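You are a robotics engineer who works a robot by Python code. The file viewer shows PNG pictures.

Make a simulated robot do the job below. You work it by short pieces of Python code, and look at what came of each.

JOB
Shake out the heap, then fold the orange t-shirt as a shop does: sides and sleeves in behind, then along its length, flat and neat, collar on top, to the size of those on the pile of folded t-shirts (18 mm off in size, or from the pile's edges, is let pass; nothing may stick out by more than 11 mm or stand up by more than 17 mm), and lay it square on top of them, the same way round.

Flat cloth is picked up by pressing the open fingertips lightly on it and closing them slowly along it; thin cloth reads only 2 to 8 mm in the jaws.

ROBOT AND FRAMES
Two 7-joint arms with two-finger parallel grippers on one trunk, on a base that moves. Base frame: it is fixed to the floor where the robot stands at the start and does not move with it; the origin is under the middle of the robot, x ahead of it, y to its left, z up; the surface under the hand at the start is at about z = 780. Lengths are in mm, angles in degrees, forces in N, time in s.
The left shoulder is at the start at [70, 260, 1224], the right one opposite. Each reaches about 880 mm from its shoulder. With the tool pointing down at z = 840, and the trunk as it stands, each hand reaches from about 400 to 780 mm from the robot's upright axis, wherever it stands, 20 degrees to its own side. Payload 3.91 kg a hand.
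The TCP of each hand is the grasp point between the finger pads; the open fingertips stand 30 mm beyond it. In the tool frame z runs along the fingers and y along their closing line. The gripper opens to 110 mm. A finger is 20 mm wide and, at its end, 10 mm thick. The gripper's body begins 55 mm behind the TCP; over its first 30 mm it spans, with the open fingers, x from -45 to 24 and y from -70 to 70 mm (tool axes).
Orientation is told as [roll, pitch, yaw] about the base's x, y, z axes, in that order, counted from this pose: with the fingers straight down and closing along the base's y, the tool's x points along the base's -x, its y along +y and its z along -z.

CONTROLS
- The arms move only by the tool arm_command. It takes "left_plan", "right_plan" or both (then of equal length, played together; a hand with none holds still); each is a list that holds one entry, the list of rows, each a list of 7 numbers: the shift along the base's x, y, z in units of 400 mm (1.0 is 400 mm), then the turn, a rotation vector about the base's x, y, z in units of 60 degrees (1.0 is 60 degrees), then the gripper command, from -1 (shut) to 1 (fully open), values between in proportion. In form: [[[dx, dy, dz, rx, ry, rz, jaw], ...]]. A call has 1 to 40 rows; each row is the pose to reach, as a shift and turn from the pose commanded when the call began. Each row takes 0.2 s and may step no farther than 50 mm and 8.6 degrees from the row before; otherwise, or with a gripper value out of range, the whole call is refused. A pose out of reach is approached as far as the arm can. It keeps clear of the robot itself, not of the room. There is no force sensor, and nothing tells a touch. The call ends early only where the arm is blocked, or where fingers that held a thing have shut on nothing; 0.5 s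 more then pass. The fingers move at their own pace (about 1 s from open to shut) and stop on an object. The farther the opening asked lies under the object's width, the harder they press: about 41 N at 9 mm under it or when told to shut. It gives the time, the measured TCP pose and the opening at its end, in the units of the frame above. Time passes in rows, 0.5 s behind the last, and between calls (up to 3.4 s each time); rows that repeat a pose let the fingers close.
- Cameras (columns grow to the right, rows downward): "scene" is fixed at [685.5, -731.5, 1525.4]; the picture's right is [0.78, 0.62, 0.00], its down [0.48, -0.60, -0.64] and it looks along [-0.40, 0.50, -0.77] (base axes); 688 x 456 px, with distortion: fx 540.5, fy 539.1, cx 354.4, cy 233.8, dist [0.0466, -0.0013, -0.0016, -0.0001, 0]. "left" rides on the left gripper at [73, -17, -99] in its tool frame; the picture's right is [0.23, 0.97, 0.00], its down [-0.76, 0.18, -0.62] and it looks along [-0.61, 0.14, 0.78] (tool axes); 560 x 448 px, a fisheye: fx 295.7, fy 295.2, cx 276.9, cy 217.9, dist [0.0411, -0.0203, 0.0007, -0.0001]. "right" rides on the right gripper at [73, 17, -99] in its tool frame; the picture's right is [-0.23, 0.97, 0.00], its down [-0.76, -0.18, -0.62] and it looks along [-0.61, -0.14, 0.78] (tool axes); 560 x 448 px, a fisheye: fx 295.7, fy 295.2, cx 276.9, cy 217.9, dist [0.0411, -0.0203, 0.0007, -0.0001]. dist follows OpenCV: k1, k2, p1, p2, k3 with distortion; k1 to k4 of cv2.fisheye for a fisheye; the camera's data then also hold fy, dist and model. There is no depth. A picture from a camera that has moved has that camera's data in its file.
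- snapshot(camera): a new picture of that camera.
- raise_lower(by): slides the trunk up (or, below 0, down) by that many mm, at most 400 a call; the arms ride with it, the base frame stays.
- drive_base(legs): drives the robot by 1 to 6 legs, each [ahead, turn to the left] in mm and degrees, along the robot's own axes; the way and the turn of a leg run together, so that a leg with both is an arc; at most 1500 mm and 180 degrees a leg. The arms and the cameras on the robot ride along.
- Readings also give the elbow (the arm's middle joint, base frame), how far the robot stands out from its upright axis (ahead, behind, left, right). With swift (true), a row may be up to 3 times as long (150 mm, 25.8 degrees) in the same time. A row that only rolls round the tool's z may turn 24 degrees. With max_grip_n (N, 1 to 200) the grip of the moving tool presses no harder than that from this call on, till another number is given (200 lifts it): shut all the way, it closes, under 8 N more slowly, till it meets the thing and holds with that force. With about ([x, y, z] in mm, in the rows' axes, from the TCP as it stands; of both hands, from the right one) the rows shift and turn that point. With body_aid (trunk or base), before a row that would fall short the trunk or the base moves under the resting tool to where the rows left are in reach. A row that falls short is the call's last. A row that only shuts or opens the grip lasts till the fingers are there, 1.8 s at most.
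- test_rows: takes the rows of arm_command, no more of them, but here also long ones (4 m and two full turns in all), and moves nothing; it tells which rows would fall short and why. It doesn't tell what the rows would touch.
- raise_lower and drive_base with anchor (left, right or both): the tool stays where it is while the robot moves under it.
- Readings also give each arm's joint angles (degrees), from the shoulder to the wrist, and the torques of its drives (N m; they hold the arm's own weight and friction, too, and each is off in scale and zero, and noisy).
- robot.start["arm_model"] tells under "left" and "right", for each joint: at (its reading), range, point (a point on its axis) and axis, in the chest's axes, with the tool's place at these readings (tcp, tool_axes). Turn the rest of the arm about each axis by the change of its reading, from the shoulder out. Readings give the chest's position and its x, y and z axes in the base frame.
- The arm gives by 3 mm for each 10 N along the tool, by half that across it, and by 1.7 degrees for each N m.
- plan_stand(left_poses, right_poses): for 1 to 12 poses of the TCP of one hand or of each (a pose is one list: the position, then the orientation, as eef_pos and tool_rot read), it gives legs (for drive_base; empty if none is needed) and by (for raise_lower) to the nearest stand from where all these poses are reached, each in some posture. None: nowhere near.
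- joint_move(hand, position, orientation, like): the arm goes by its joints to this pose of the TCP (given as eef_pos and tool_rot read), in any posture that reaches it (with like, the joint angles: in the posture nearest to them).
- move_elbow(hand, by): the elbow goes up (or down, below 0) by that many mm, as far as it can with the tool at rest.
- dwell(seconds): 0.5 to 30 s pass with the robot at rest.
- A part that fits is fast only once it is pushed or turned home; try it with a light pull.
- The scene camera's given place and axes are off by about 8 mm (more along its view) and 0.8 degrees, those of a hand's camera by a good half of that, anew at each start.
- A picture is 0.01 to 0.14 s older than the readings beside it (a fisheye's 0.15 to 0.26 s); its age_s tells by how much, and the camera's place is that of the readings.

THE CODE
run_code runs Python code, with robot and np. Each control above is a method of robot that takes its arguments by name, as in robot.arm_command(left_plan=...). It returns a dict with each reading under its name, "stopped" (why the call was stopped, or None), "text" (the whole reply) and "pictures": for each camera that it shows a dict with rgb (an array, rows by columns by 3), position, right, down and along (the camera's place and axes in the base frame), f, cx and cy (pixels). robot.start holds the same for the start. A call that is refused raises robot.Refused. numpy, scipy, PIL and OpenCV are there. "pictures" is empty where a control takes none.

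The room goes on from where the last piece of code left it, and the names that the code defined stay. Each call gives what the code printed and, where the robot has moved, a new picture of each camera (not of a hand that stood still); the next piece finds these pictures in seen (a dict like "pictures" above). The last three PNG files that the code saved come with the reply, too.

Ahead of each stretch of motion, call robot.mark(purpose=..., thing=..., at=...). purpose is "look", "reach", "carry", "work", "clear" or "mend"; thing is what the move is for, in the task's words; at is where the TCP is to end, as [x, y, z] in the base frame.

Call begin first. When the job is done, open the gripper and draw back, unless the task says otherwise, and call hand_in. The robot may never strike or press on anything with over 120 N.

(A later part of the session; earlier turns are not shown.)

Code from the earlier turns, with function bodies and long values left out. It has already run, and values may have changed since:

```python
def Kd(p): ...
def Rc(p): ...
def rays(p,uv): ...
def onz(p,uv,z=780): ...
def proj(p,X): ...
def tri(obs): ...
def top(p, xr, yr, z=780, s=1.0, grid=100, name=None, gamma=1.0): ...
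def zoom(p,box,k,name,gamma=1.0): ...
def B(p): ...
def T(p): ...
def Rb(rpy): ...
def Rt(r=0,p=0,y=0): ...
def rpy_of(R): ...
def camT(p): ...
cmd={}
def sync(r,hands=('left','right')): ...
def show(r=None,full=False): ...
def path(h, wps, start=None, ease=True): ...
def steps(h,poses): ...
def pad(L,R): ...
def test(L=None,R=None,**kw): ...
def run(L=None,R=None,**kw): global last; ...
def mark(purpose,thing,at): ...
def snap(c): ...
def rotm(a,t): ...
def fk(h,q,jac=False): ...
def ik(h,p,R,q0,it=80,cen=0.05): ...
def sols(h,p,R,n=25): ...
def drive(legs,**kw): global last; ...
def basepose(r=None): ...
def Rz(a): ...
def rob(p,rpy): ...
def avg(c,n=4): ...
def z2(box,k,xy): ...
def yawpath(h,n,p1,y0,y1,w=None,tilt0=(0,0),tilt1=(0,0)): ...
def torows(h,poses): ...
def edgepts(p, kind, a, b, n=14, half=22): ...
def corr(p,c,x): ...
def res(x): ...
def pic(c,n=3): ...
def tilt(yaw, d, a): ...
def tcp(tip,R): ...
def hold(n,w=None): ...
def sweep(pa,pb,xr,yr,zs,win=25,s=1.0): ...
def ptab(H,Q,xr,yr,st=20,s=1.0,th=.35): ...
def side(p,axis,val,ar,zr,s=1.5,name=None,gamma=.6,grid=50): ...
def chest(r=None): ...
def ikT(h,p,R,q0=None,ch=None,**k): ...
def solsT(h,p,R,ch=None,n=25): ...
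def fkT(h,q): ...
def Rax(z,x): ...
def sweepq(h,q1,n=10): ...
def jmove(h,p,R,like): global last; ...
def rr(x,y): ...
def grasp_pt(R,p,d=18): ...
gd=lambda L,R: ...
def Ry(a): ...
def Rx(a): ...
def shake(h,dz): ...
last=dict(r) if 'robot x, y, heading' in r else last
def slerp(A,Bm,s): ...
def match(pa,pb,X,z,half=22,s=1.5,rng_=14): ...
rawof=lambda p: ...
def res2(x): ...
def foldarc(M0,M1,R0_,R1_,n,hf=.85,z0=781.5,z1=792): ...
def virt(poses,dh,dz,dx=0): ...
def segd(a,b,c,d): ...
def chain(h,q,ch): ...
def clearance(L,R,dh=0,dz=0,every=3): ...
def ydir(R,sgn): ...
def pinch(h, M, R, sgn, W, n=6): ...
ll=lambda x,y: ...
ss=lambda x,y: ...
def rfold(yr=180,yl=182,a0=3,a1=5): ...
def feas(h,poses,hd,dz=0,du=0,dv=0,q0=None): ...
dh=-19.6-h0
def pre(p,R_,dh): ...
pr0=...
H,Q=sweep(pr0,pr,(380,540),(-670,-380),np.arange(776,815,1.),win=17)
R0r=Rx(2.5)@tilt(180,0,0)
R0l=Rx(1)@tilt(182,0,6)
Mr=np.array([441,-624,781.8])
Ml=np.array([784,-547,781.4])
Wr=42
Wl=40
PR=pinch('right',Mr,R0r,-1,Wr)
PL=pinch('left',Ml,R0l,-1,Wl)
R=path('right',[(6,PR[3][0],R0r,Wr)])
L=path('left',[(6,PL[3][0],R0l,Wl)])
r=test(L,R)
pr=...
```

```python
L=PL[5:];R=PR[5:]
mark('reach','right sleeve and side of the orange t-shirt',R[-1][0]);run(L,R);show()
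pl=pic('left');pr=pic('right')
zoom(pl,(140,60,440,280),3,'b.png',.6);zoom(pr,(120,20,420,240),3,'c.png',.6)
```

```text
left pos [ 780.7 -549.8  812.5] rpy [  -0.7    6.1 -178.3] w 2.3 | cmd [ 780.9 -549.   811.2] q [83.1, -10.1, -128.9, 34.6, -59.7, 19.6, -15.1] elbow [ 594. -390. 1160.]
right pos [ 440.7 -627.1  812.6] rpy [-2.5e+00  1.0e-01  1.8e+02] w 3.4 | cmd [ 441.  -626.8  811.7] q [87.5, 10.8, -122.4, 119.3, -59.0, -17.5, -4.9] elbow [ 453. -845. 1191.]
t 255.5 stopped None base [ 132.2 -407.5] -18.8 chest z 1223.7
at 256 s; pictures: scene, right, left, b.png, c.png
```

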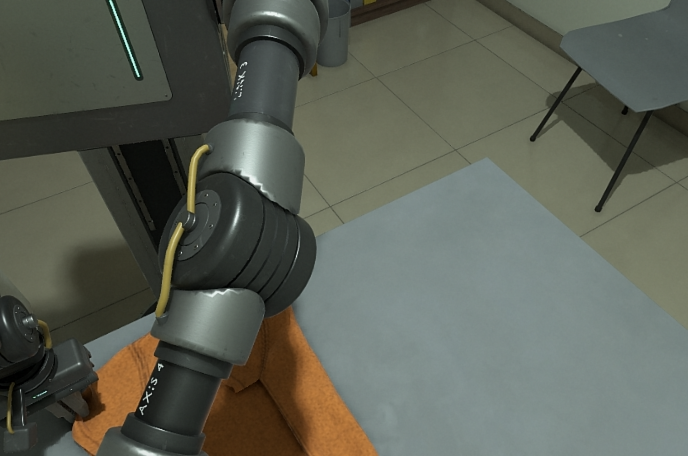

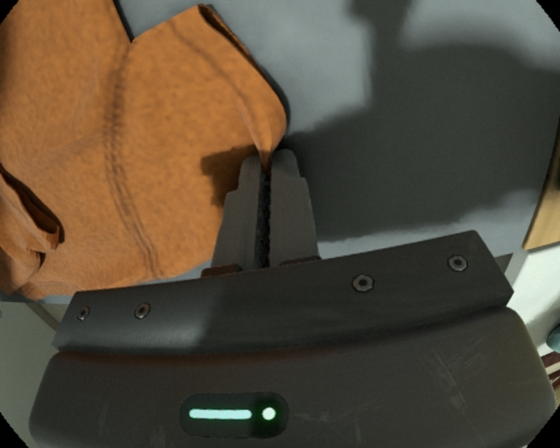

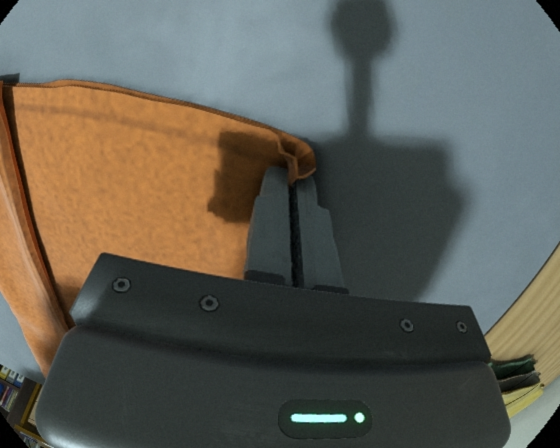

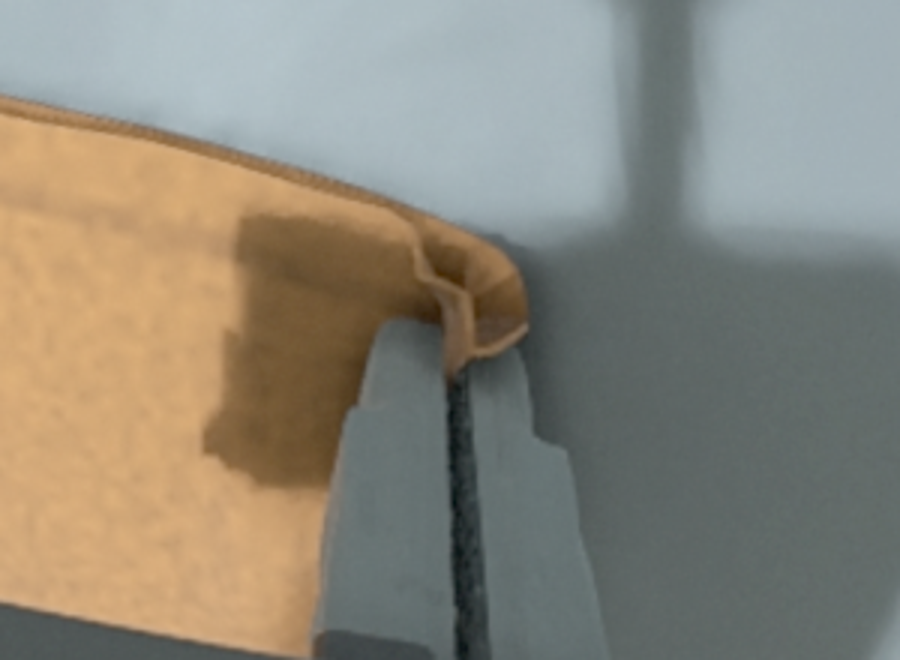

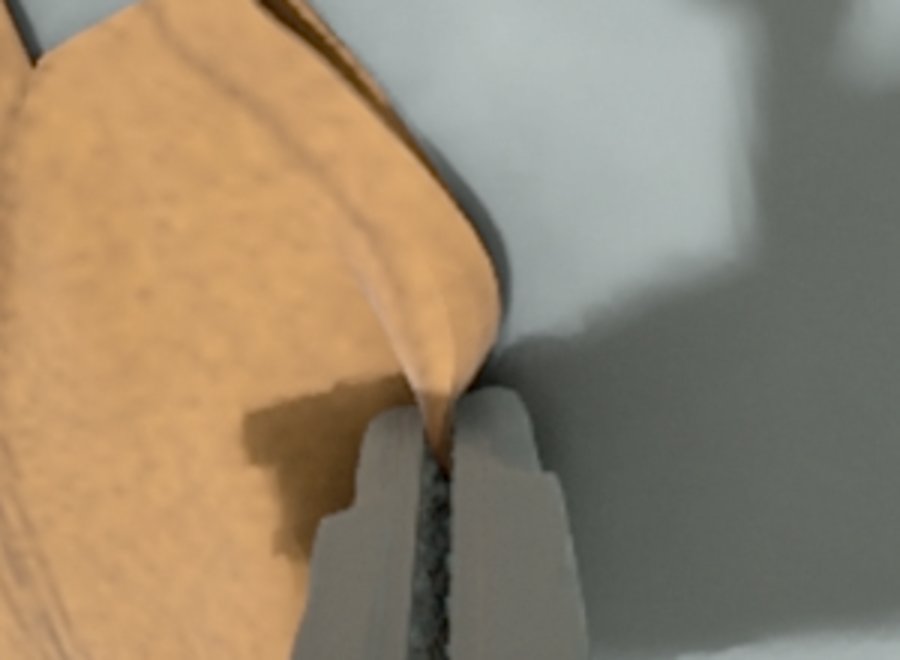

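```python
R1r=Rx(8)@tilt(176,0,0);R1l=Rx(-26)@tilt(182,0,6)
tr=cmd['right'][0]+30*R0r[:,2];tl=cmd['left'][0]+30*R0l[:,2];print(tr,tl)
R=foldarc(tr[:2],[447,-373],R0r,R1r,20,hf=.8,z1=812);L=foldarc(tl[:2],[786,-460],R0l,R1l,20,hf=.8,z1=797)
r=test(L,R);clearance(L,R,every=4)
if 'short' not in r['text']:
    mark('work','right side and sleeve of the orange t-shirt',R[-1][0]);run(L,R);show()
    ps=pic('scene');pl=pic('left');pr=pic('right')
    zoom(pl,(0,0,560,300),2,'b.png',.6);zoom(pr,(0,0,560,300),2,'c.png',.6)
```

```text
[ 441.         -625.49857233  781.73457092] [ 784.05206247 -548.49895342  781.37930849]
left 20 max step (np.float64(12.2), np.float64(2.1))
right 20 max step (np.float64(31.5), np.float64(0.5))
every row is in reach
0 min axis gap 255 [3, 4] [([82, -9, -123, 33, -63, 16, -19], np.float64(0.0)), ([86, 12, -119, 120, -63, -17, -5], np.float64(0.0))]
4 min axis gap 254 [3, 4] [([83, -2, -112, 44, -64, 6, -19], np.float64(0.0)), ([91, 11, -115, 124, -65, -13, 2], np.float64(0.0))]
8 min axis gap 243 [2, 4] [([84, 12, -104, 63, -62, -1, -17], np.float64(0.0)), ([99, 0, -109, 125, -65, -4, 16], np.float64(0.0))]
12 min axis gap 234 [2, 4] [([81, 25, -99, 75, -56, -4, -20], np.float64(0.0)), ([96, -16, -107, 112, -65, -3, 21], np.float64(0.0))]
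16 min axis gap 235 [3, 4] [([76, 30, -96, 77, -51, -4, -24], np.float64(0.0)), ([88, -21, -109, 102, -65, -8, 17], np.float64(0.0))]
19 min axis gap 236 [3, 4] [([74, 31, -93, 77, -49, -4, -26], np.float64(0.0)), ([83, -21, -110, 99, -66, -10, 14], np.float64(0.0))]
left pos [ 783.1 -446.3  823.8] rpy [  26.3    4.5 -175.8] w 2.3 | cmd [ 782.9 -446.9  823.8] q [82.7, 29.4, -112.1, 79.0, -37.2, 1.9, -17.4] elbow [ 653. -145. 1167.]
right pos [ 446.8 -376.1  841.9] rpy [ -8.1  -0.5 175.9] w 3.4 | cmd [ 447.  -377.2  841.7] q [83.6, -21.3, -109.5, 99.7, -66.0, -10.5, 14.8] elbow [ 486. -633. 1174.]
t 259.9 stopped None base [ 132.2 -407.5] -18.8 chest z 1222.3
at 260 s; pictures: scene, right, left, b.png, c.png
```

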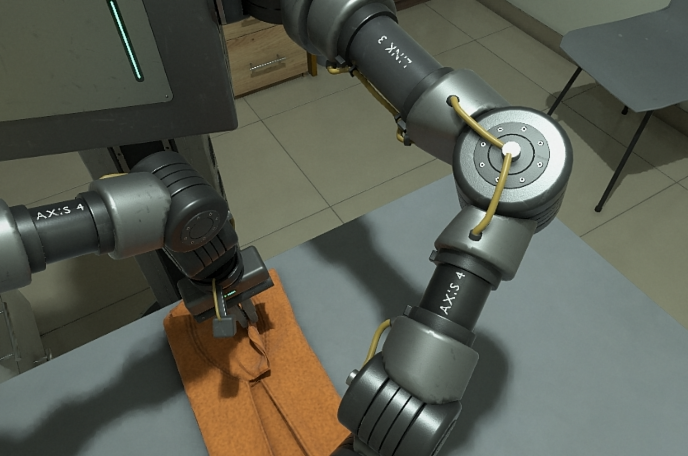

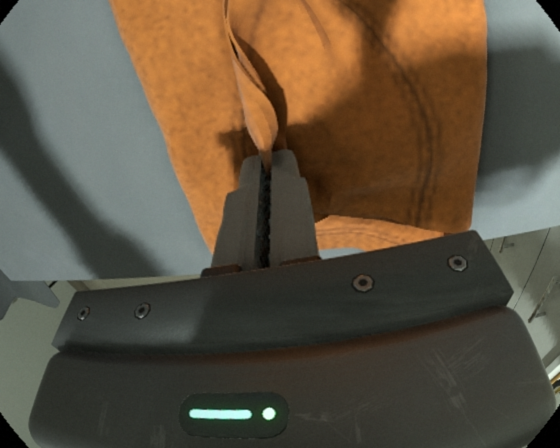

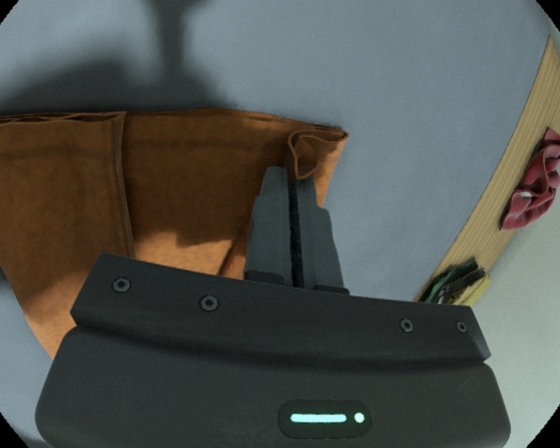

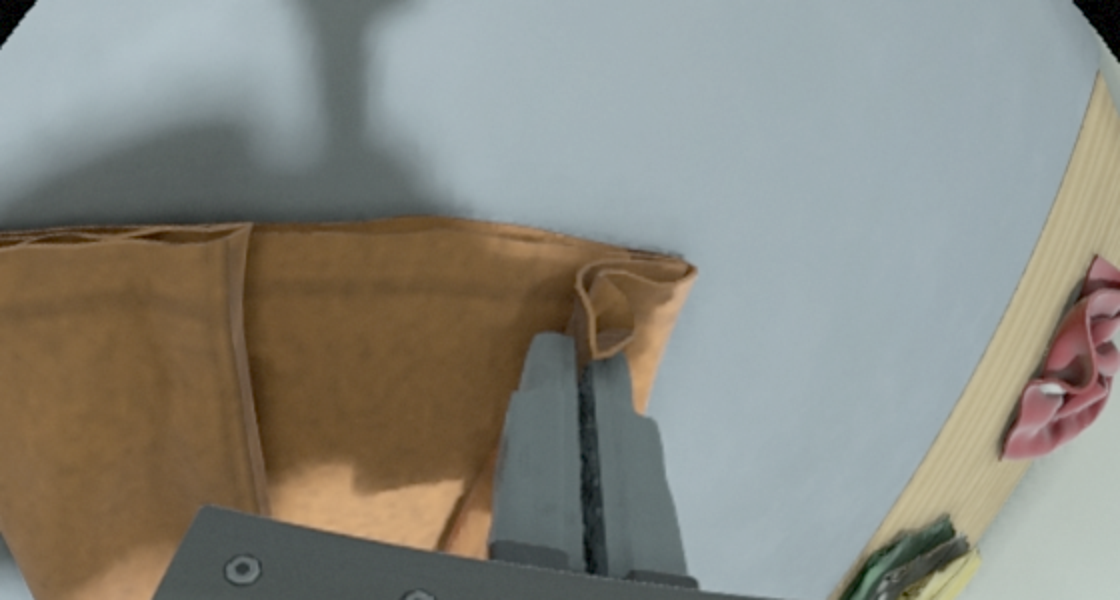

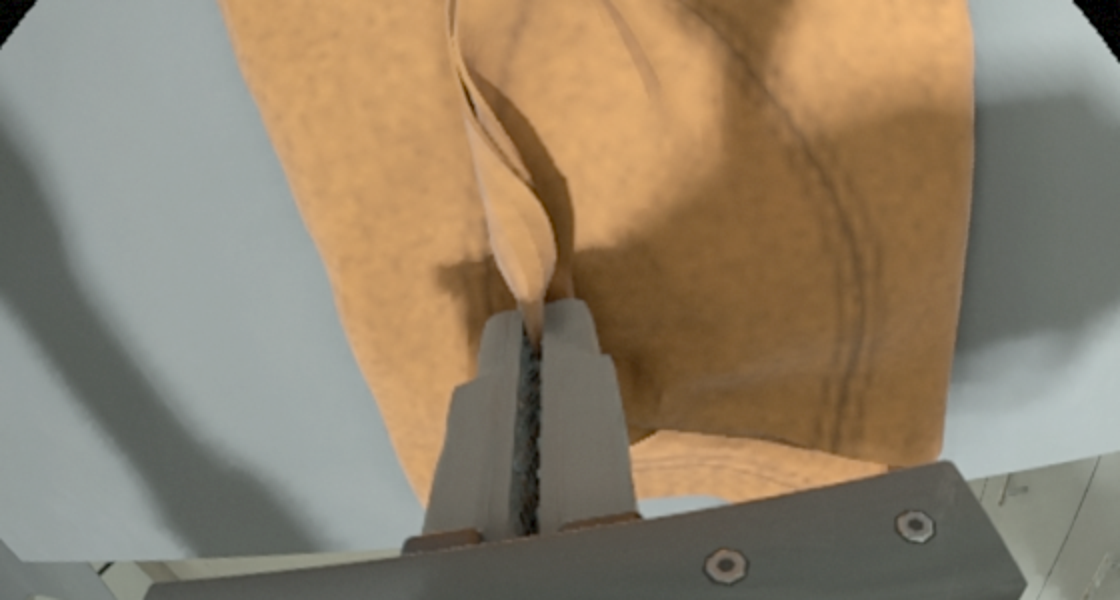

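```python
top(ps,(300,750),(-600,-220),786,2.5,50,'a.png',.8)
top(pl,(650,860),(-560,-260),786,3,50,'b.png',.7)
top(pr,(320,560),(-560,-260),786,3,50,'c.png',.7)
```

```text
at 260 s; pictures: a.png, b.png, c.png
```

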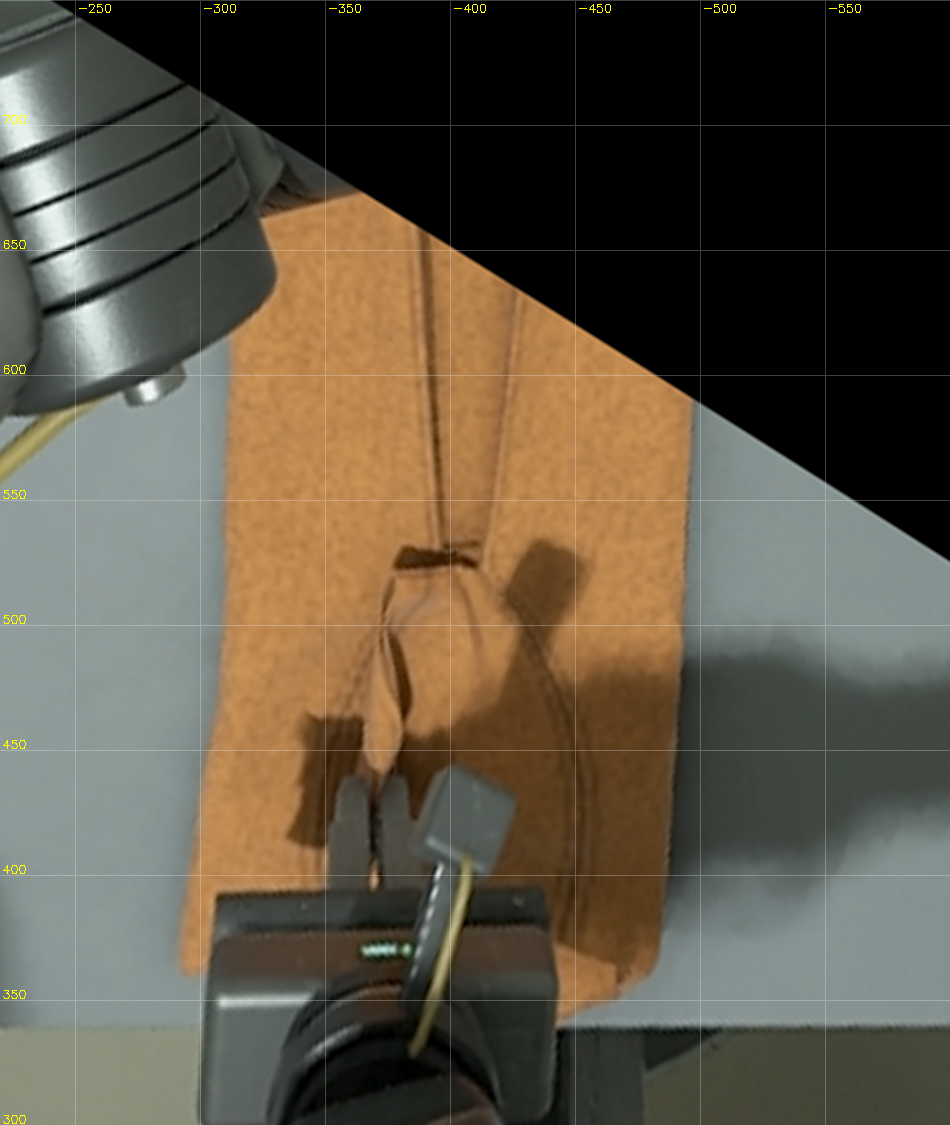

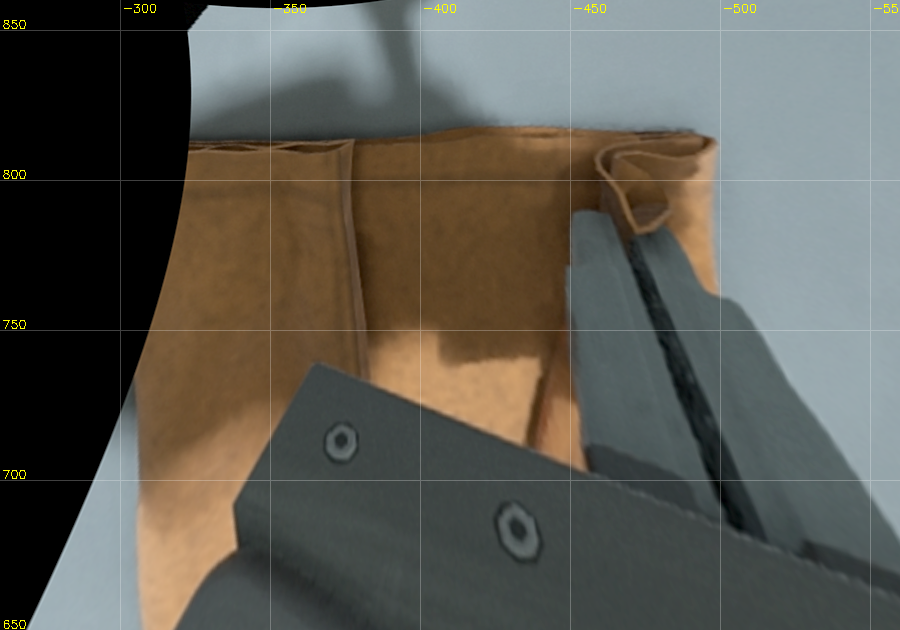

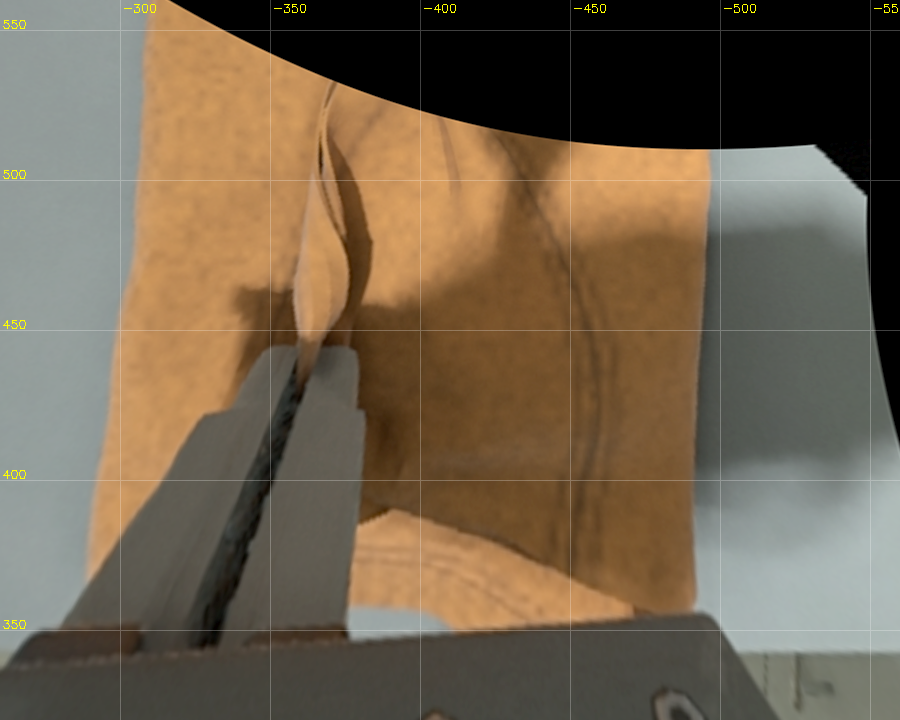

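```python
RR=cmd['right'][1];RL=cmd['left'][1];pL=cmd['left'][0]
Ra=Rx(12)@tilt(176,0,0);Rb_=Rx(22)@tilt(176,0,0);Rc_=Rx(8)@tilt(178,0,0)
R=path('right',[(2,tcp([447,-372,805],Ra),Ra,0),(2,tcp([447,-370,806],Ra),Ra,22),(1,tcp([447,-366,806],Ra),Ra,24),(5,tcp([448,-322,814],Rb_),Rb_,24),(5,[470,-400,935],Rc_,30)])
L=path('left',[(2,pL+[0,1,-2],RL,0),(2,pL+[0,3,-2],RL,22),(1,pL+[0,7,-1],RL,24),(5,pL+[0,40,10],RL,24),(5,[775,-385,935],Rx(-8)@tilt(182,0,0),30)])
r=test(L,R);clearance(L,R)
if 'short' not in r['text']:
    mark('clear','right side and sleeve of the orange t-shirt',R[-1][0]);run(L,R);show()
    ps=pic('scene');pl=pic('left');pr=pic('right')
    top(ps,(300,750),(-600,-220),790,2.5,50,'a.png',.8)
    top(pl,(550,860),(-560,-260),786,3,50,'b.png',.7)
    top(pr,(320,620),(-560,-260),790,3,50,'c.png',.7)
```

```text
left 15 max step (np.float64(29.6), np.float64(5.6))
right 15 max step (np.float64(34.1), np.float64(3.7))
every row is in reach
0 min axis gap 237 [3, 4] [([80, 30, -106, 78, -41, 0, -20], np.float64(0.0)), ([82, -19, -109, 100, -66, -12, 13], np.float64(0.0))]
3 min axis gap 237 [3, 4] [([78, 31, -102, 78, -44, -1, -22], np.float64(0.0)), ([80, -18, -108, 101, -65, -14, 11], np.float64(0.0))]
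6 min axis gap 238 [3, 4] [([76, 33, -99, 80, -46, -2, -24], np.float64(0.0)), ([78, -19, -106, 99, -65, -15, 9], np.float64(0.0))]
9 min axis gap 238 [3, 4] [([76, 37, -96, 82, -48, -3, -26], np.float64(0.0)), ([74, -16, -103, 99, -61, -18, 4], np.float64(0.0))]
12 min axis gap 230 [3, 4] [([88, 33, -99, 83, -65, 2, -18], np.float64(0.0)), ([89, -17, -102, 104, -68, -6, 14], np.float64(0.0))]
14 min axis gap 225 [3, 4] [([95, 29, -105, 82, -71, 8, -16], np.float64(0.0)), ([97, -17, -102, 106, -67, 1, 16], np.float64(0.0))]
left pos [ 775.1 -384.8  935.5] rpy [   8.    -0.2 -178. ] w 30.4 | cmd [ 775. -385.  935.] q [100.2, 28.0, -115.8, 83.8, -62.1, 13.2, -11.8] elbow [ 655. -154. 1271.]
right pos [ 470.4 -399.3  935.6] rpy [ -7.9  -0.3 177.8] w 30.2 | cmd [ 470. -400.  935.] q [94.6, -16.5, -99.3, 105.7, -70.9, -0.4, 15.4] elbow [ 491. -665. 1246.]
t 268.4 stopped None base [ 132.2 -407.5] -18.8 chest z 1222.4
at 268 s; pictures: scene, right, left, a.png, b.png, c.png
```

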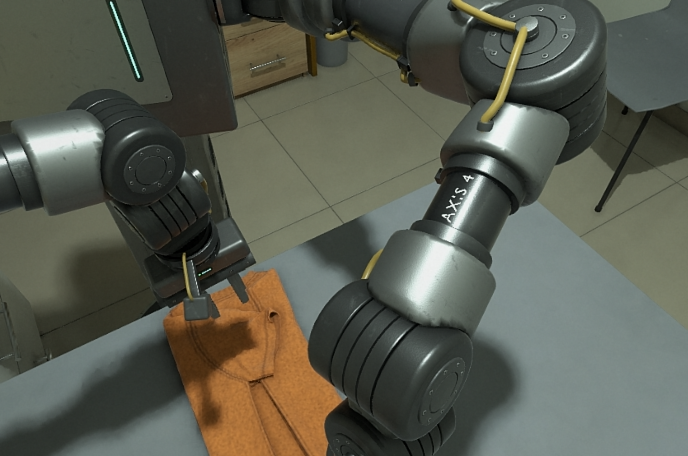

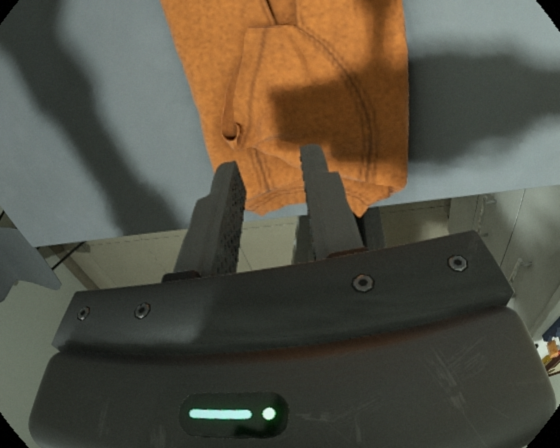

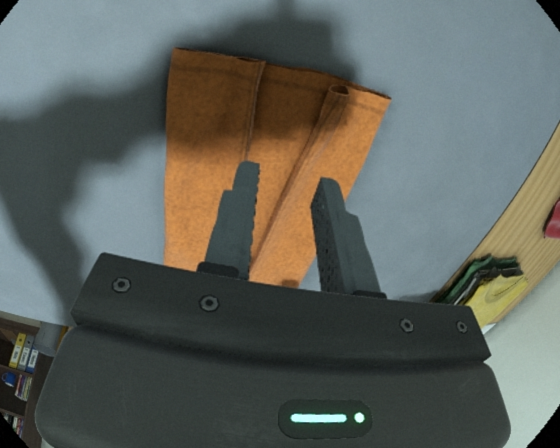

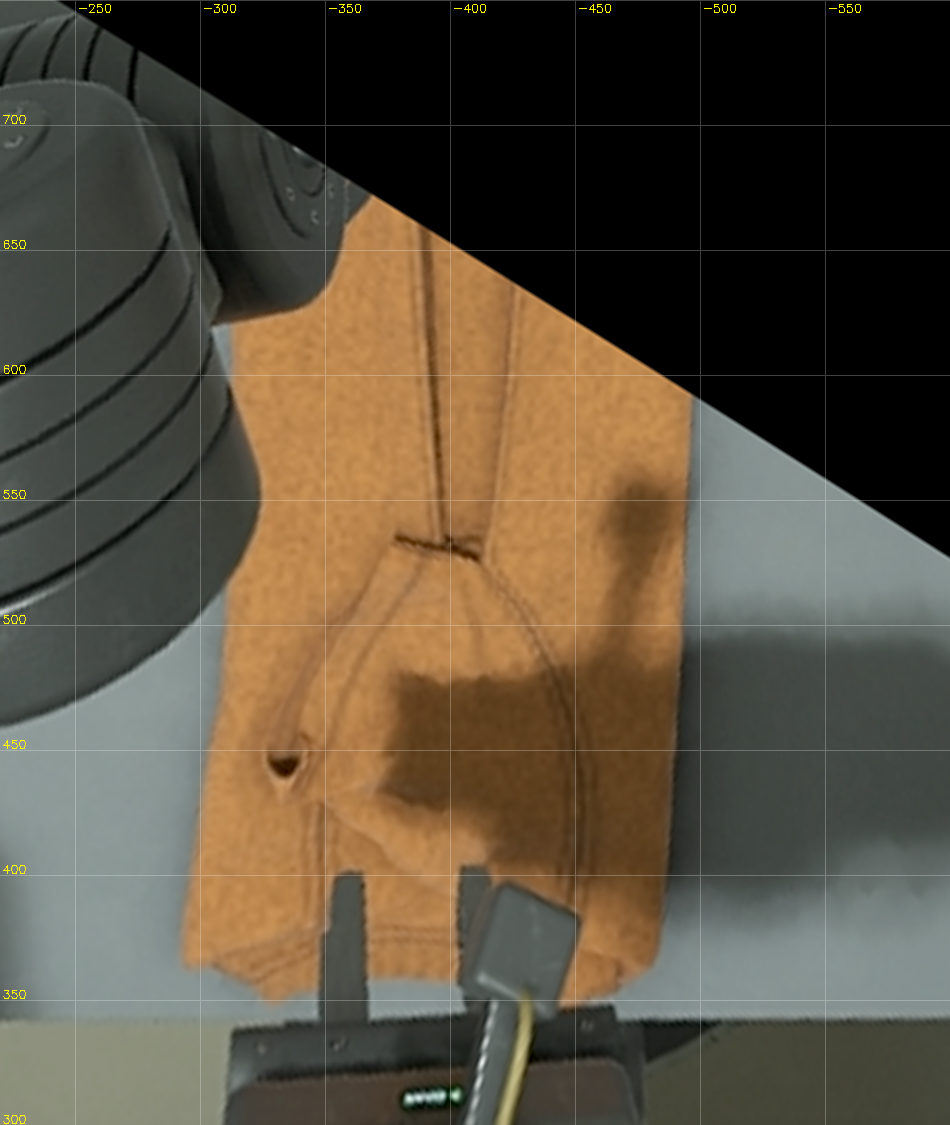

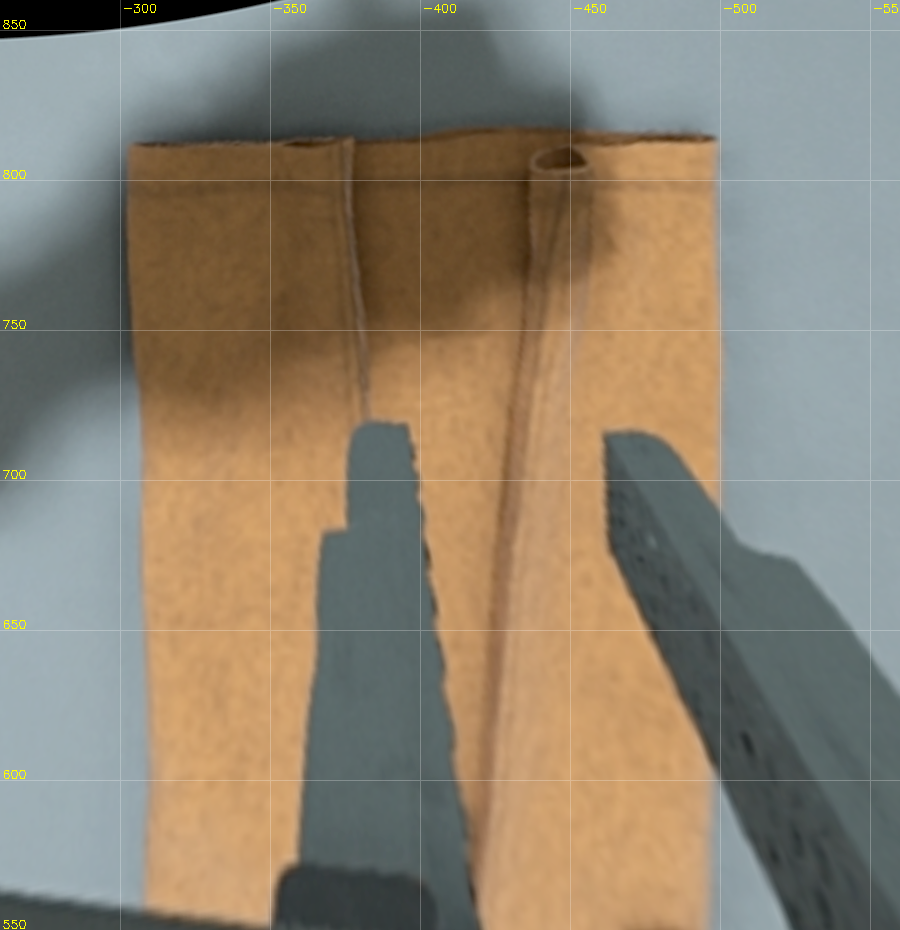

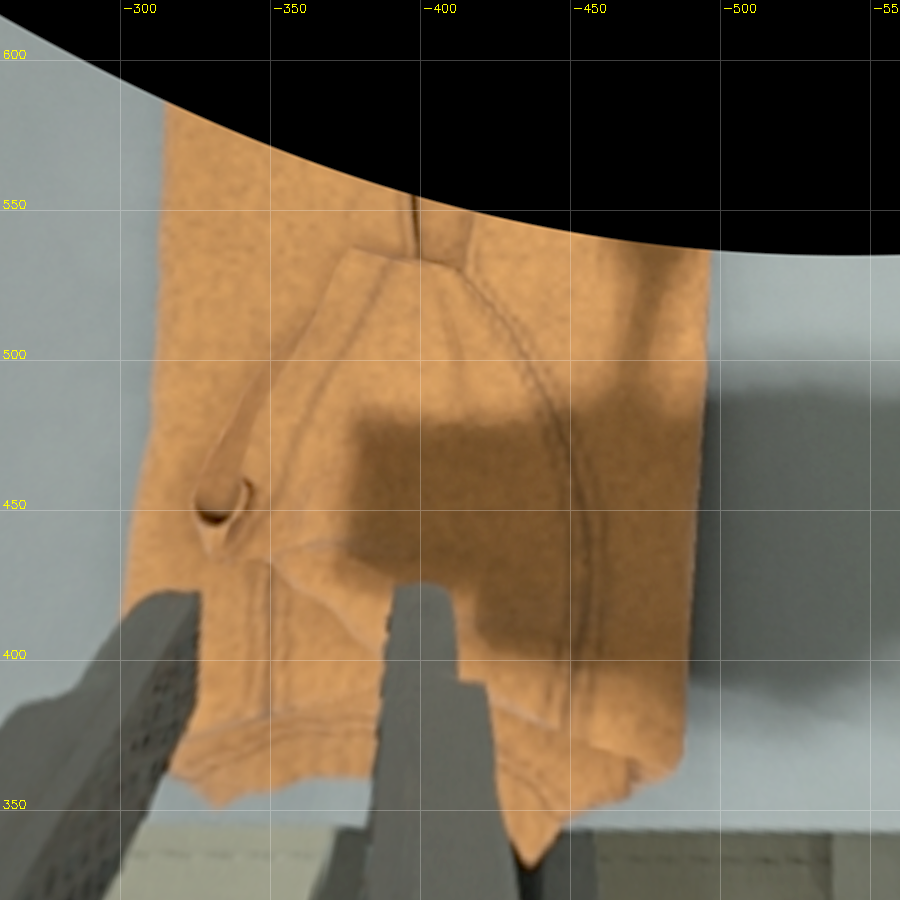

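```python
H,Q=sweep(ps,pr,(340,560),(-510,-280),np.arange(778,830,1.),win=21)
ptab(H,Q,(340,560),(-510,-280),st=14,th=.3)
zoom(pr,(150,0,450,230),4,'a.png',.6)
zoom(ps,(150,250,350,456),5,'b.png',.7)
zoom(pl,(140,20,440,290),4,'c.png',.6)
```

```text
-287  -301  -315  -329  -343  -357  -371  -385  -399  -413  -427  -441  -455  -469  -483  -497
  553   780   781   801     .   810   792   829   798     .     .     .     .     .   804   780     .
  539   778     .   782     .     .     .   799   800   799   785   798     .   813   801   797     .
  525   811   786     .     .     .   798   798   798   800   804   804   801   800   829   801   788
  511   816     .     .   798   797   797   795   795   802   806   804   803   801   824   801   801
  497   816   792   795   800   795   794   792   794   803   802   802   802   794   803   804   803
  483   788   790   788   797   794   791   790   795   797   793   794   798   789   805   804   804
  469   791   796   795   797   791   789   793   795   797   799   798   817   816   804   804   804
  455   802   793   794   800   790   790   796   798   817   819   810   816   819   813   804   803
  441   785   791   794     .   809   806   788   800   802   806   808   818   820   815   805   806
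  427     .   788   815     .   809   778   789   807   786   785   809   809   820   812   804   803
  413   825     .     .   782   783   783   786   791     .     .   798   804   815   817   803   799
  399   778     .     .     .   783   818   778     .     .   797   778   804   814   817   817   829
  385   778   808     .     .     .     .   829   827     .     .   778     .   826   815   813   828
  371     .     .     .   783     .     .   815     .     .     .     .   829   827   808   811   811
  357     .     .     .   805   813   817   793     .     .     .     .     .   789   803   794   794
  343   825   800   797   802   803   808   788     .     .     .   790     .   802   798   790   790
at 268 s; pictures: a.png, b.png, c.png
```

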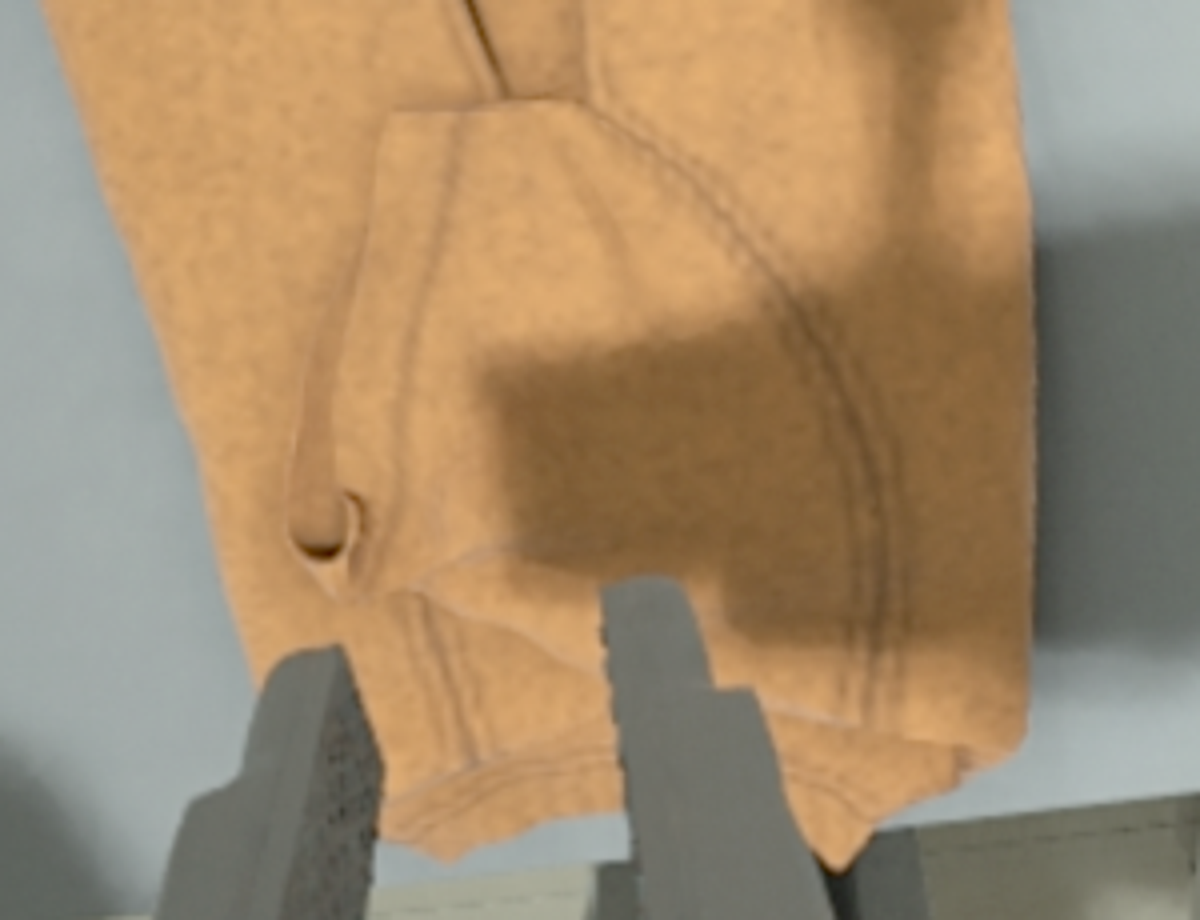

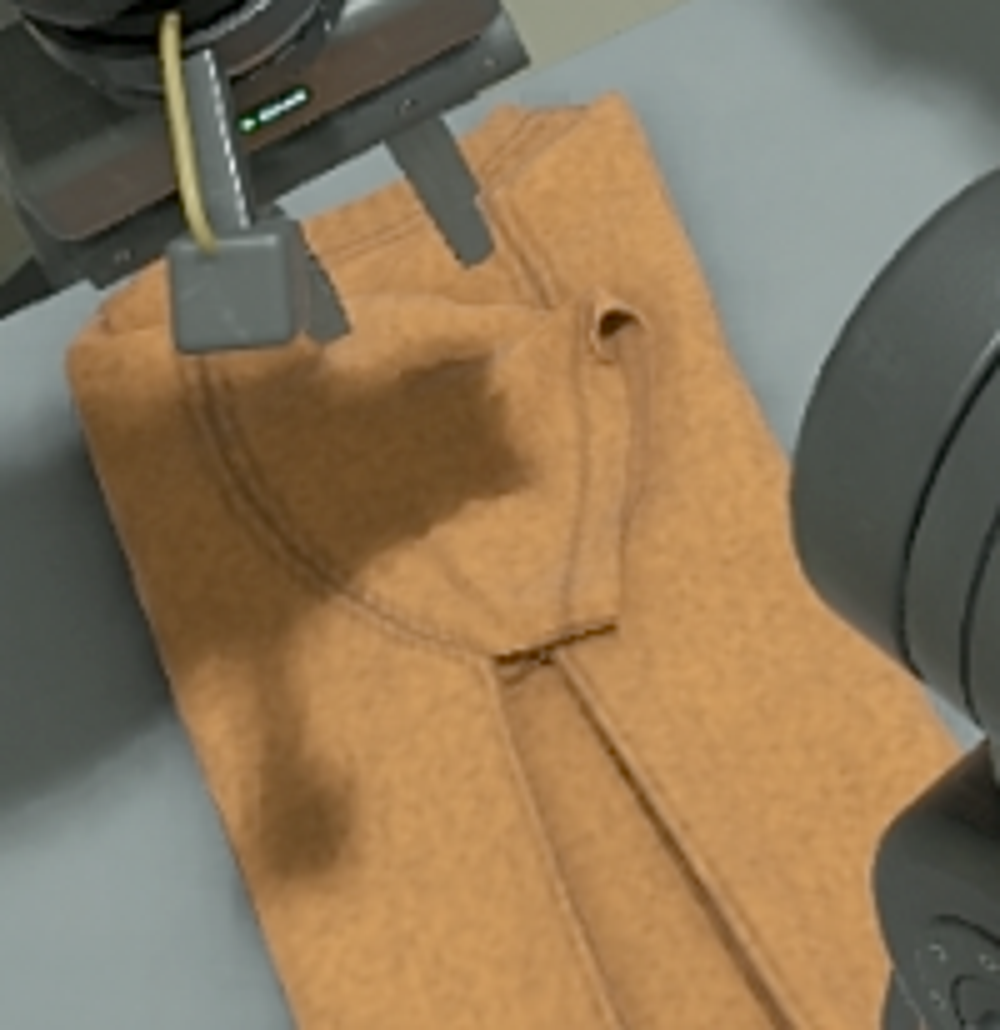

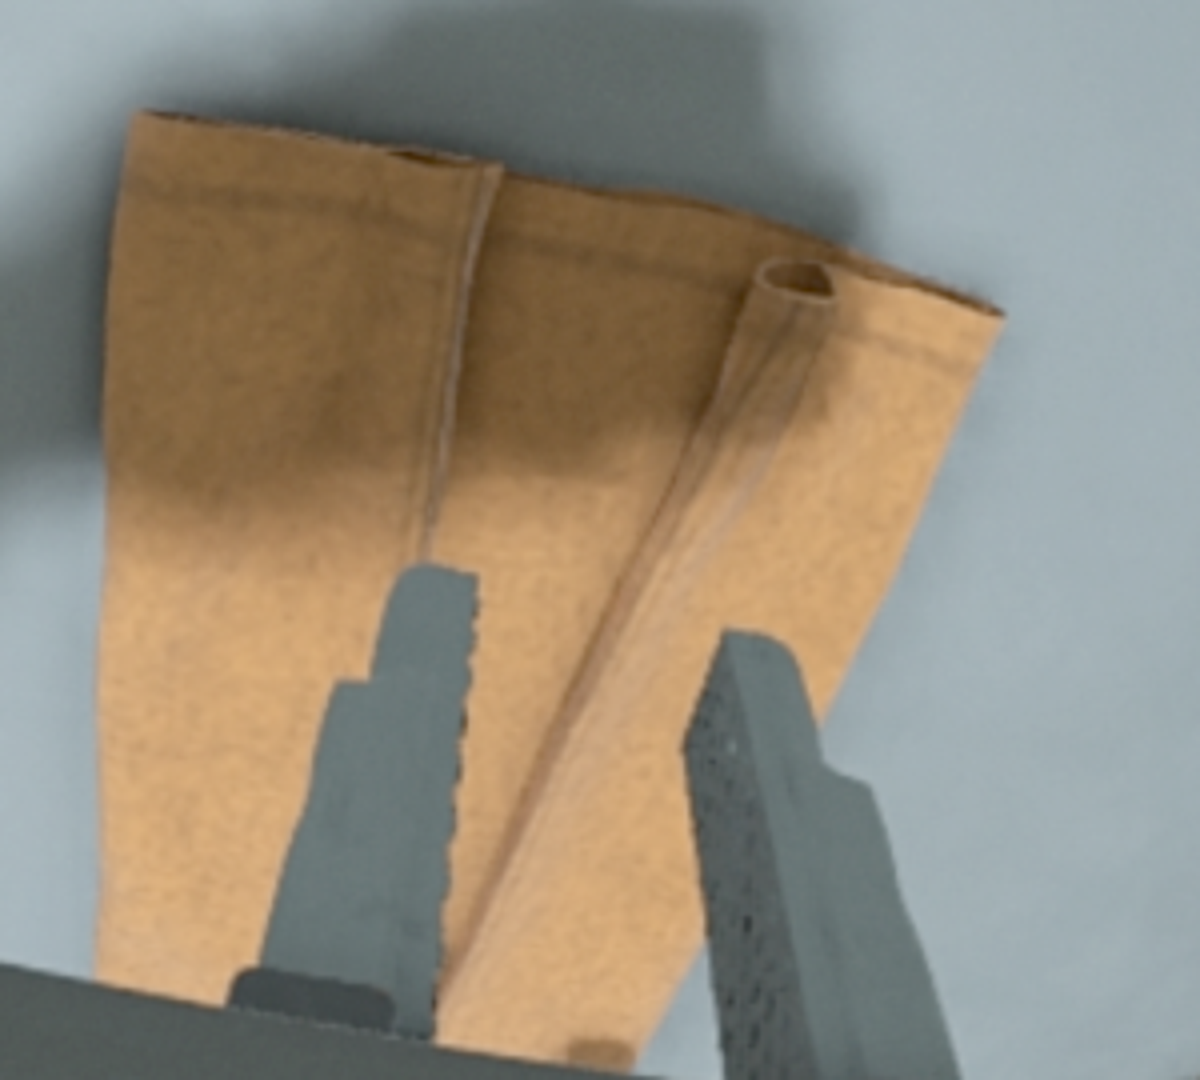

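```python
print([ (k,last[k]) for k in last if 'stand' in k or 'out' in k])
def Rh(h,fw,lean=0,yaw=0):
    # closing along u, camera outside; fw = fingers lean toward +u, lean = fingers lean inward
    s=1 if h=='left' else -1
    return Rz(yaw)@Ry(-fw)@Rx(-s*lean)@tilt(270 if h=='left' else 90,0,0)
print(Rh('left',20,5)[:,2],Rh('right',20,5)[:,2],Rh('left',0)[:,0])
o,h0=basepose()
for bu in(132,100,70,40):
    for h,v,v2 in(('left',-305,-318),('right',-472,-485)):
        P=[(tcp([365,v,782],Rh(h,6,3)),Rh(h,6,3),0),(tcp([390,v,900],Rh(h,15,6)),Rh(h,15,6),0),(tcp([400,v,1030],Rh(h,10,8)),Rh(h,10,8),0),(tcp([630,v2,805],Rh(h,-30,3)),Rh(h,-30,3),0)]
        print(bu,h,feas(h,P,0,0,bu-o[0],-392-o[1]))
```

```text
[("left joints allow a turn about the tool's z of", [170.0, -190.0]), ("right joints allow a turn about the tool's z of", [160.0, -190.0]), ('stands out', [690.0, 280.0, 500.0, 330.0])]
[ 0.34071865 -0.08715574 -0.93611681] [ 0.34071865  0.08715574 -0.93611681] [2.22044605e-16 1.00000000e+00 0.00000000e+00]
132 left [(0.0, 4, [82, -13, -131, 140, -74, -40, 153]), (111.9, 0, [114, -23, -126, 144, -64, -39, 172]), (117.1, 0, [131, 6, -99, 144, -55, -1, 152]), (0.0, 9, [85, -6, -127, 48, -75, 46, 52])]
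132 right [(0.0, 6, [82, -14, -129, 138, -74, -38, 152]), (93.8, 0, [112, -23, -123, 144, -67, -35, 172]), (100.6, 0, [131, 3, -99, 144, -55, -1, 153]), (0.0, 9, [85, -4, -126, 49, -75, 45, 52])]
100 left [(0.0, 7, [82, -5, -127, 137, -73, -37, 140]), (68.0, 0, [113, -18, -128, 144, -59, -36, 159]), (76.6, 0, [128, 9, -102, 144, -57, -1, 143]), (6.0, 0, [86, -12, -147, 40, -59, 66, 59])]
100 right [(0.0, 9, [82, -7, -125, 135, -73, -36, 140]), (51.6, 0, [113, -19, -125, 144, -60, -34, 159]), (61.7, 0, [128, 7, -102, 144, -56, -1, 144]), (0.0, 0, [86, -11, -147, 41, -60, 64, 57])]
70 left [(0.0, 11, [82, 1, -122, 133, -72, -34, 129]), (33.2, 0, [109, -8, -125, 144, -62, -32, 148]), (37.5, 0, [125, 13, -102, 144, -61, 1, 136]), (100.4, 0, [86, -14, -147, 35, -39, 77, 73])]
70 right [(0.0, 12, [82, -1, -122, 131, -72, -33, 130]), (19.1, 0, [109, -9, -122, 144, -64, -30, 148]), (24.5, 0, [123, 10, -101, 144, -62, 1, 137]), (97.0, 0, [87, -13, -147, 35, -40, 77, 71])]
40 left [(0.0, 13, [82, 6, -119, 128, -71, -31, 120]), (0.0, 0, [105, 1, -120, 144, -67, -28, 137]), (0.0, 0, [124, 15, -106, 144, -60, 2, 127]), (151.4, 0, [82, -13, -147, 22, -9, 89, 96])]
40 right [(0.0, 12, [82, 4, -118, 127, -72, -30, 121]), (0.0, 2, [105, -1, -118, 142, -67, -26, 138]), (0.0, 2, [124, 13, -105, 142, -60, 2, 128]), (151.8, 0, [84, -13, -147, 24, -14, 88, 92])]
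at 268 s; pictures: none, as the robot has not moved
```

```python
o,h0=basepose()
for bu in(10,-15,-40):
    for h,v,v2 in(('left',-305,-318),('right',-472,-485)):
        P=[(tcp([365,v,782],Rh(h,6,3)),Rh(h,6,3),0),(tcp([340,v,900],Rh(h,8,6)),Rh(h,8,6),0),(tcp([300,v,1025],Rh(h,0,6)),Rh(h,0,6),0),(tcp([550,v2,805],Rh(h,-25,3)),Rh(h,-25,3),0)]
        print(bu,h,feas(h,P,0,0,bu-o[0],-392-o[1]))
print('sandwich')
for bu in(-15,-80,-150):
  for dz in(0,):
    for h,v in(('left',-325),('right',-480)):
        P=[(tcp([335,v,790],Rh(h,a,8)),Rh(h,a,8),0) for a in(45,60,75)]+[(tcp([400,v,1090],Rh(h,a,8)),Rh(h,a,8),0) for a in(45,)]
        print(bu,dz,h,feas(h,P,0,dz,bu-o[0],-392-o[1]))
print('pile')
for bu,bv,hd in((-100,-440,-45),(-20,-450,-45),(60,-450,-45),(-20,-450,-55),(60,-450,-55)):
    for h,v in(('left',-830),('right',-985)):
        P=[(tcp([u,v,z],Rh(h,a,8)),Rh(h,a,8),0) for u,z,a in((600,1075,45),(405,850,55),(360,860,55))]
        print(bu,bv,hd,h,feas(h,P,hd,0,bu-o[0],bv-o[1]))
```

```text
10 left [(0.0, 13, [81, 10, -116, 124, -71, -29, 112]), (0.0, 1, [103, 5, -115, 143, -66, -20, 133]), (32.0, 0, [126, 12, -104, 144, -53, 9, 136]), (0.0, 10, [86, -10, -137, 39, -68, 53, 52])]
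10 right [(0.0, 13, [81, 7, -115, 122, -71, -28, 113]), (0.0, 3, [103, 3, -114, 141, -66, -19, 133]), (18.3, 0, [124, 10, -102, 144, -54, 9, 138]), (0.0, 12, [86, -9, -135, 40, -70, 51, 50])]
-15 left [(0.0, 14, [81, 12, -114, 119, -70, -26, 105]), (0.0, 5, [102, 9, -113, 139, -67, -18, 125]), (0.1, 0, [121, 15, -102, 144, -59, 11, 131]), (41.7, 0, [86, -14, -147, 35, -52, 67, 62])]
-15 right [(0.0, 14, [81, 9, -113, 118, -70, -26, 106]), (0.0, 7, [102, 7, -112, 137, -67, -17, 126]), (0.0, 2, [121, 12, -101, 142, -59, 11, 131]), (34.7, 0, [86, -13, -147, 35, -54, 66, 60])]
-40 left [(0.0, 14, [81, 13, -111, 115, -70, -24, 99]), (0.0, 10, [101, 12, -112, 134, -68, -15, 118]), (0.0, 5, [119, 17, -102, 139, -61, 13, 124]), (115.6, 0, [86, -15, -147, 30, -34, 77, 76])]
-40 right [(0.0, 14, [81, 11, -111, 113, -70, -24, 100]), (0.0, 12, [100, 10, -111, 132, -67, -15, 119]), (0.0, 6, [119, 14, -101, 138, -62, 13, 125]), (111.7, 0, [86, -14, -147, 31, -36, 76, 74])]
sandwich
-15 0 left [(0.0, 11, [30, 23, -83, 132, -53, -104, 44]), (23.1, 0, [43, 16, -110, 126, -55, -115, 69]), (87.0, 0, [55, 1, -142, 118, -29, -115, 75]), (61.8, 0, [146, -10, -118, 144, -62, -27, 154])]
-15 0 right [(0.0, 11, [35, 26, -89, 133, -48, -103, 45]), (23.1, 0, [44, 18, -111, 127, -55, -115, 70]), (90.5, 0, [54, 3, -142, 119, -31, -115, 77]), (75.2, 0, [146, -9, -119, 144, -62, -29, 154])]
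-80 0 left [(0.0, 19, [33, 23, -75, 125, -59, -94, 45]), (0.0, 6, [50, 17, -108, 121, -61, -109, 75]), (32.5, 0, [60, 5, -136, 113, -39, -115, 81]), (0.0, 3, [132, 3, -114, 141, -70, -26, 134])]
-80 0 right [(0.0, 18, [37, 26, -79, 126, -56, -93, 46]), (0.0, 6, [52, 18, -110, 122, -61, -109, 77]), (34.6, 0, [60, 6, -137, 114, -40, -115, 82]), (0.0, 2, [132, 5, -115, 142, -70, -27, 133])]
-150 0 left [(0.0, 19, [52, 22, -88, 115, -65, -81, 64]), (0.0, 19, [71, 10, -128, 114, -40, -94, 77]), (0.0, 4, [65, 5, -132, 106, -52, -111, 91]), (45.3, 0, [56, 11, -55, 128, 37, -115, -66])]
-150 0 right [(0.0, 25, [56, 23, -94, 117, -59, -79, 64]), (0.0, 14, [74, 10, -133, 115, -35, -94, 78]), (0.0, 4, [66, 6, -134, 107, -51, -111, 93]), (47.4, 0, [60, 15, -61, 129, 47, -115, -68])]
pile
-100 -440 -45 left [(0.0, 3, [104, 7, -105, 58, -81, -26, 91]), (2.2, 0, [87, -20, -135, 68, -84, -30, 141]), (30.3, 0, [90, -23, -138, 72, -84, -23, 149])]
-100 -440 -45 right [(514.0, 0, [94, -23, -44, 2, -83, 60, -121]), (0.0, 41, [70, 18, -93, 59, -19, 5, -12]), (0.0, 49, [68, 26, -89, 72, -22, 0, -14])]
-20 -450 -45 left [(0.0, 4, [114, 2, -120, 78, -80, -14, 115]), (65.3, 0, [89, -23, -140, 74, -84, -21, 156]), (109.2, 0, [90, -23, -139, 77, -84, -17, 162])]
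-20 -450 -45 right [(0.0, 11, [97, -12, -136, 16, -13, 47, 35]), (0.0, 52, [69, 31, -95, 81, -16, -3, -11]), (0.0, 54, [66, 39, -90, 90, -19, -6, -13])]
60 -450 -45 left [(0.0, 4, [120, -7, -125, 88, -80, -6, 131]), (144.0, 0, [87, -23, -139, 75, -84, -16, 165]), (185.3, 0, [89, -23, -138, 77, -84, -11, 170])]
60 -450 -45 right [(0.0, 34, [97, 11, -91, 56, -48, 12, 4]), (0.0, 49, [63, 43, -88, 95, -19, -6, -15]), (0.0, 42, [60, 50, -85, 102, -20, -7, -17])]
-20 -450 -55 left [(0.0, 4, [119, 13, -128, 93, -80, -13, 126]), (15.4, 0, [93, -23, -146, 87, -84, -14, 169]), (53.0, 0, [94, -23, -144, 88, -84, -10, 172])]
-20 -450 -55 right [(130.9, 4, [94, -19, -143, 23, 1, 55, 49]), (0.0, 39, [70, 16, -94, 67, -21, 4, -15]), (0.0, 47, [68, 24, -89, 78, -24, 0, -16])]
60 -450 -55 left [(0.0, 4, [124, 3, -131, 102, -80, -6, 142]), (80.8, 0, [91, -23, -143, 85, -84, -9, 172]), (111.3, 0, [92, -23, -140, 85, -84, -5, 172])]
60 -450 -55 right [(0.0, 11, [99, -12, -105, 27, -41, 32, 3]), (0.0, 51, [63, 28, -83, 83, -27, -2, -21]), (0.0, 53, [61, 35, -81, 91, -28, -4, -21])]
at 268 s; pictures: none, as the robot has not moved
```

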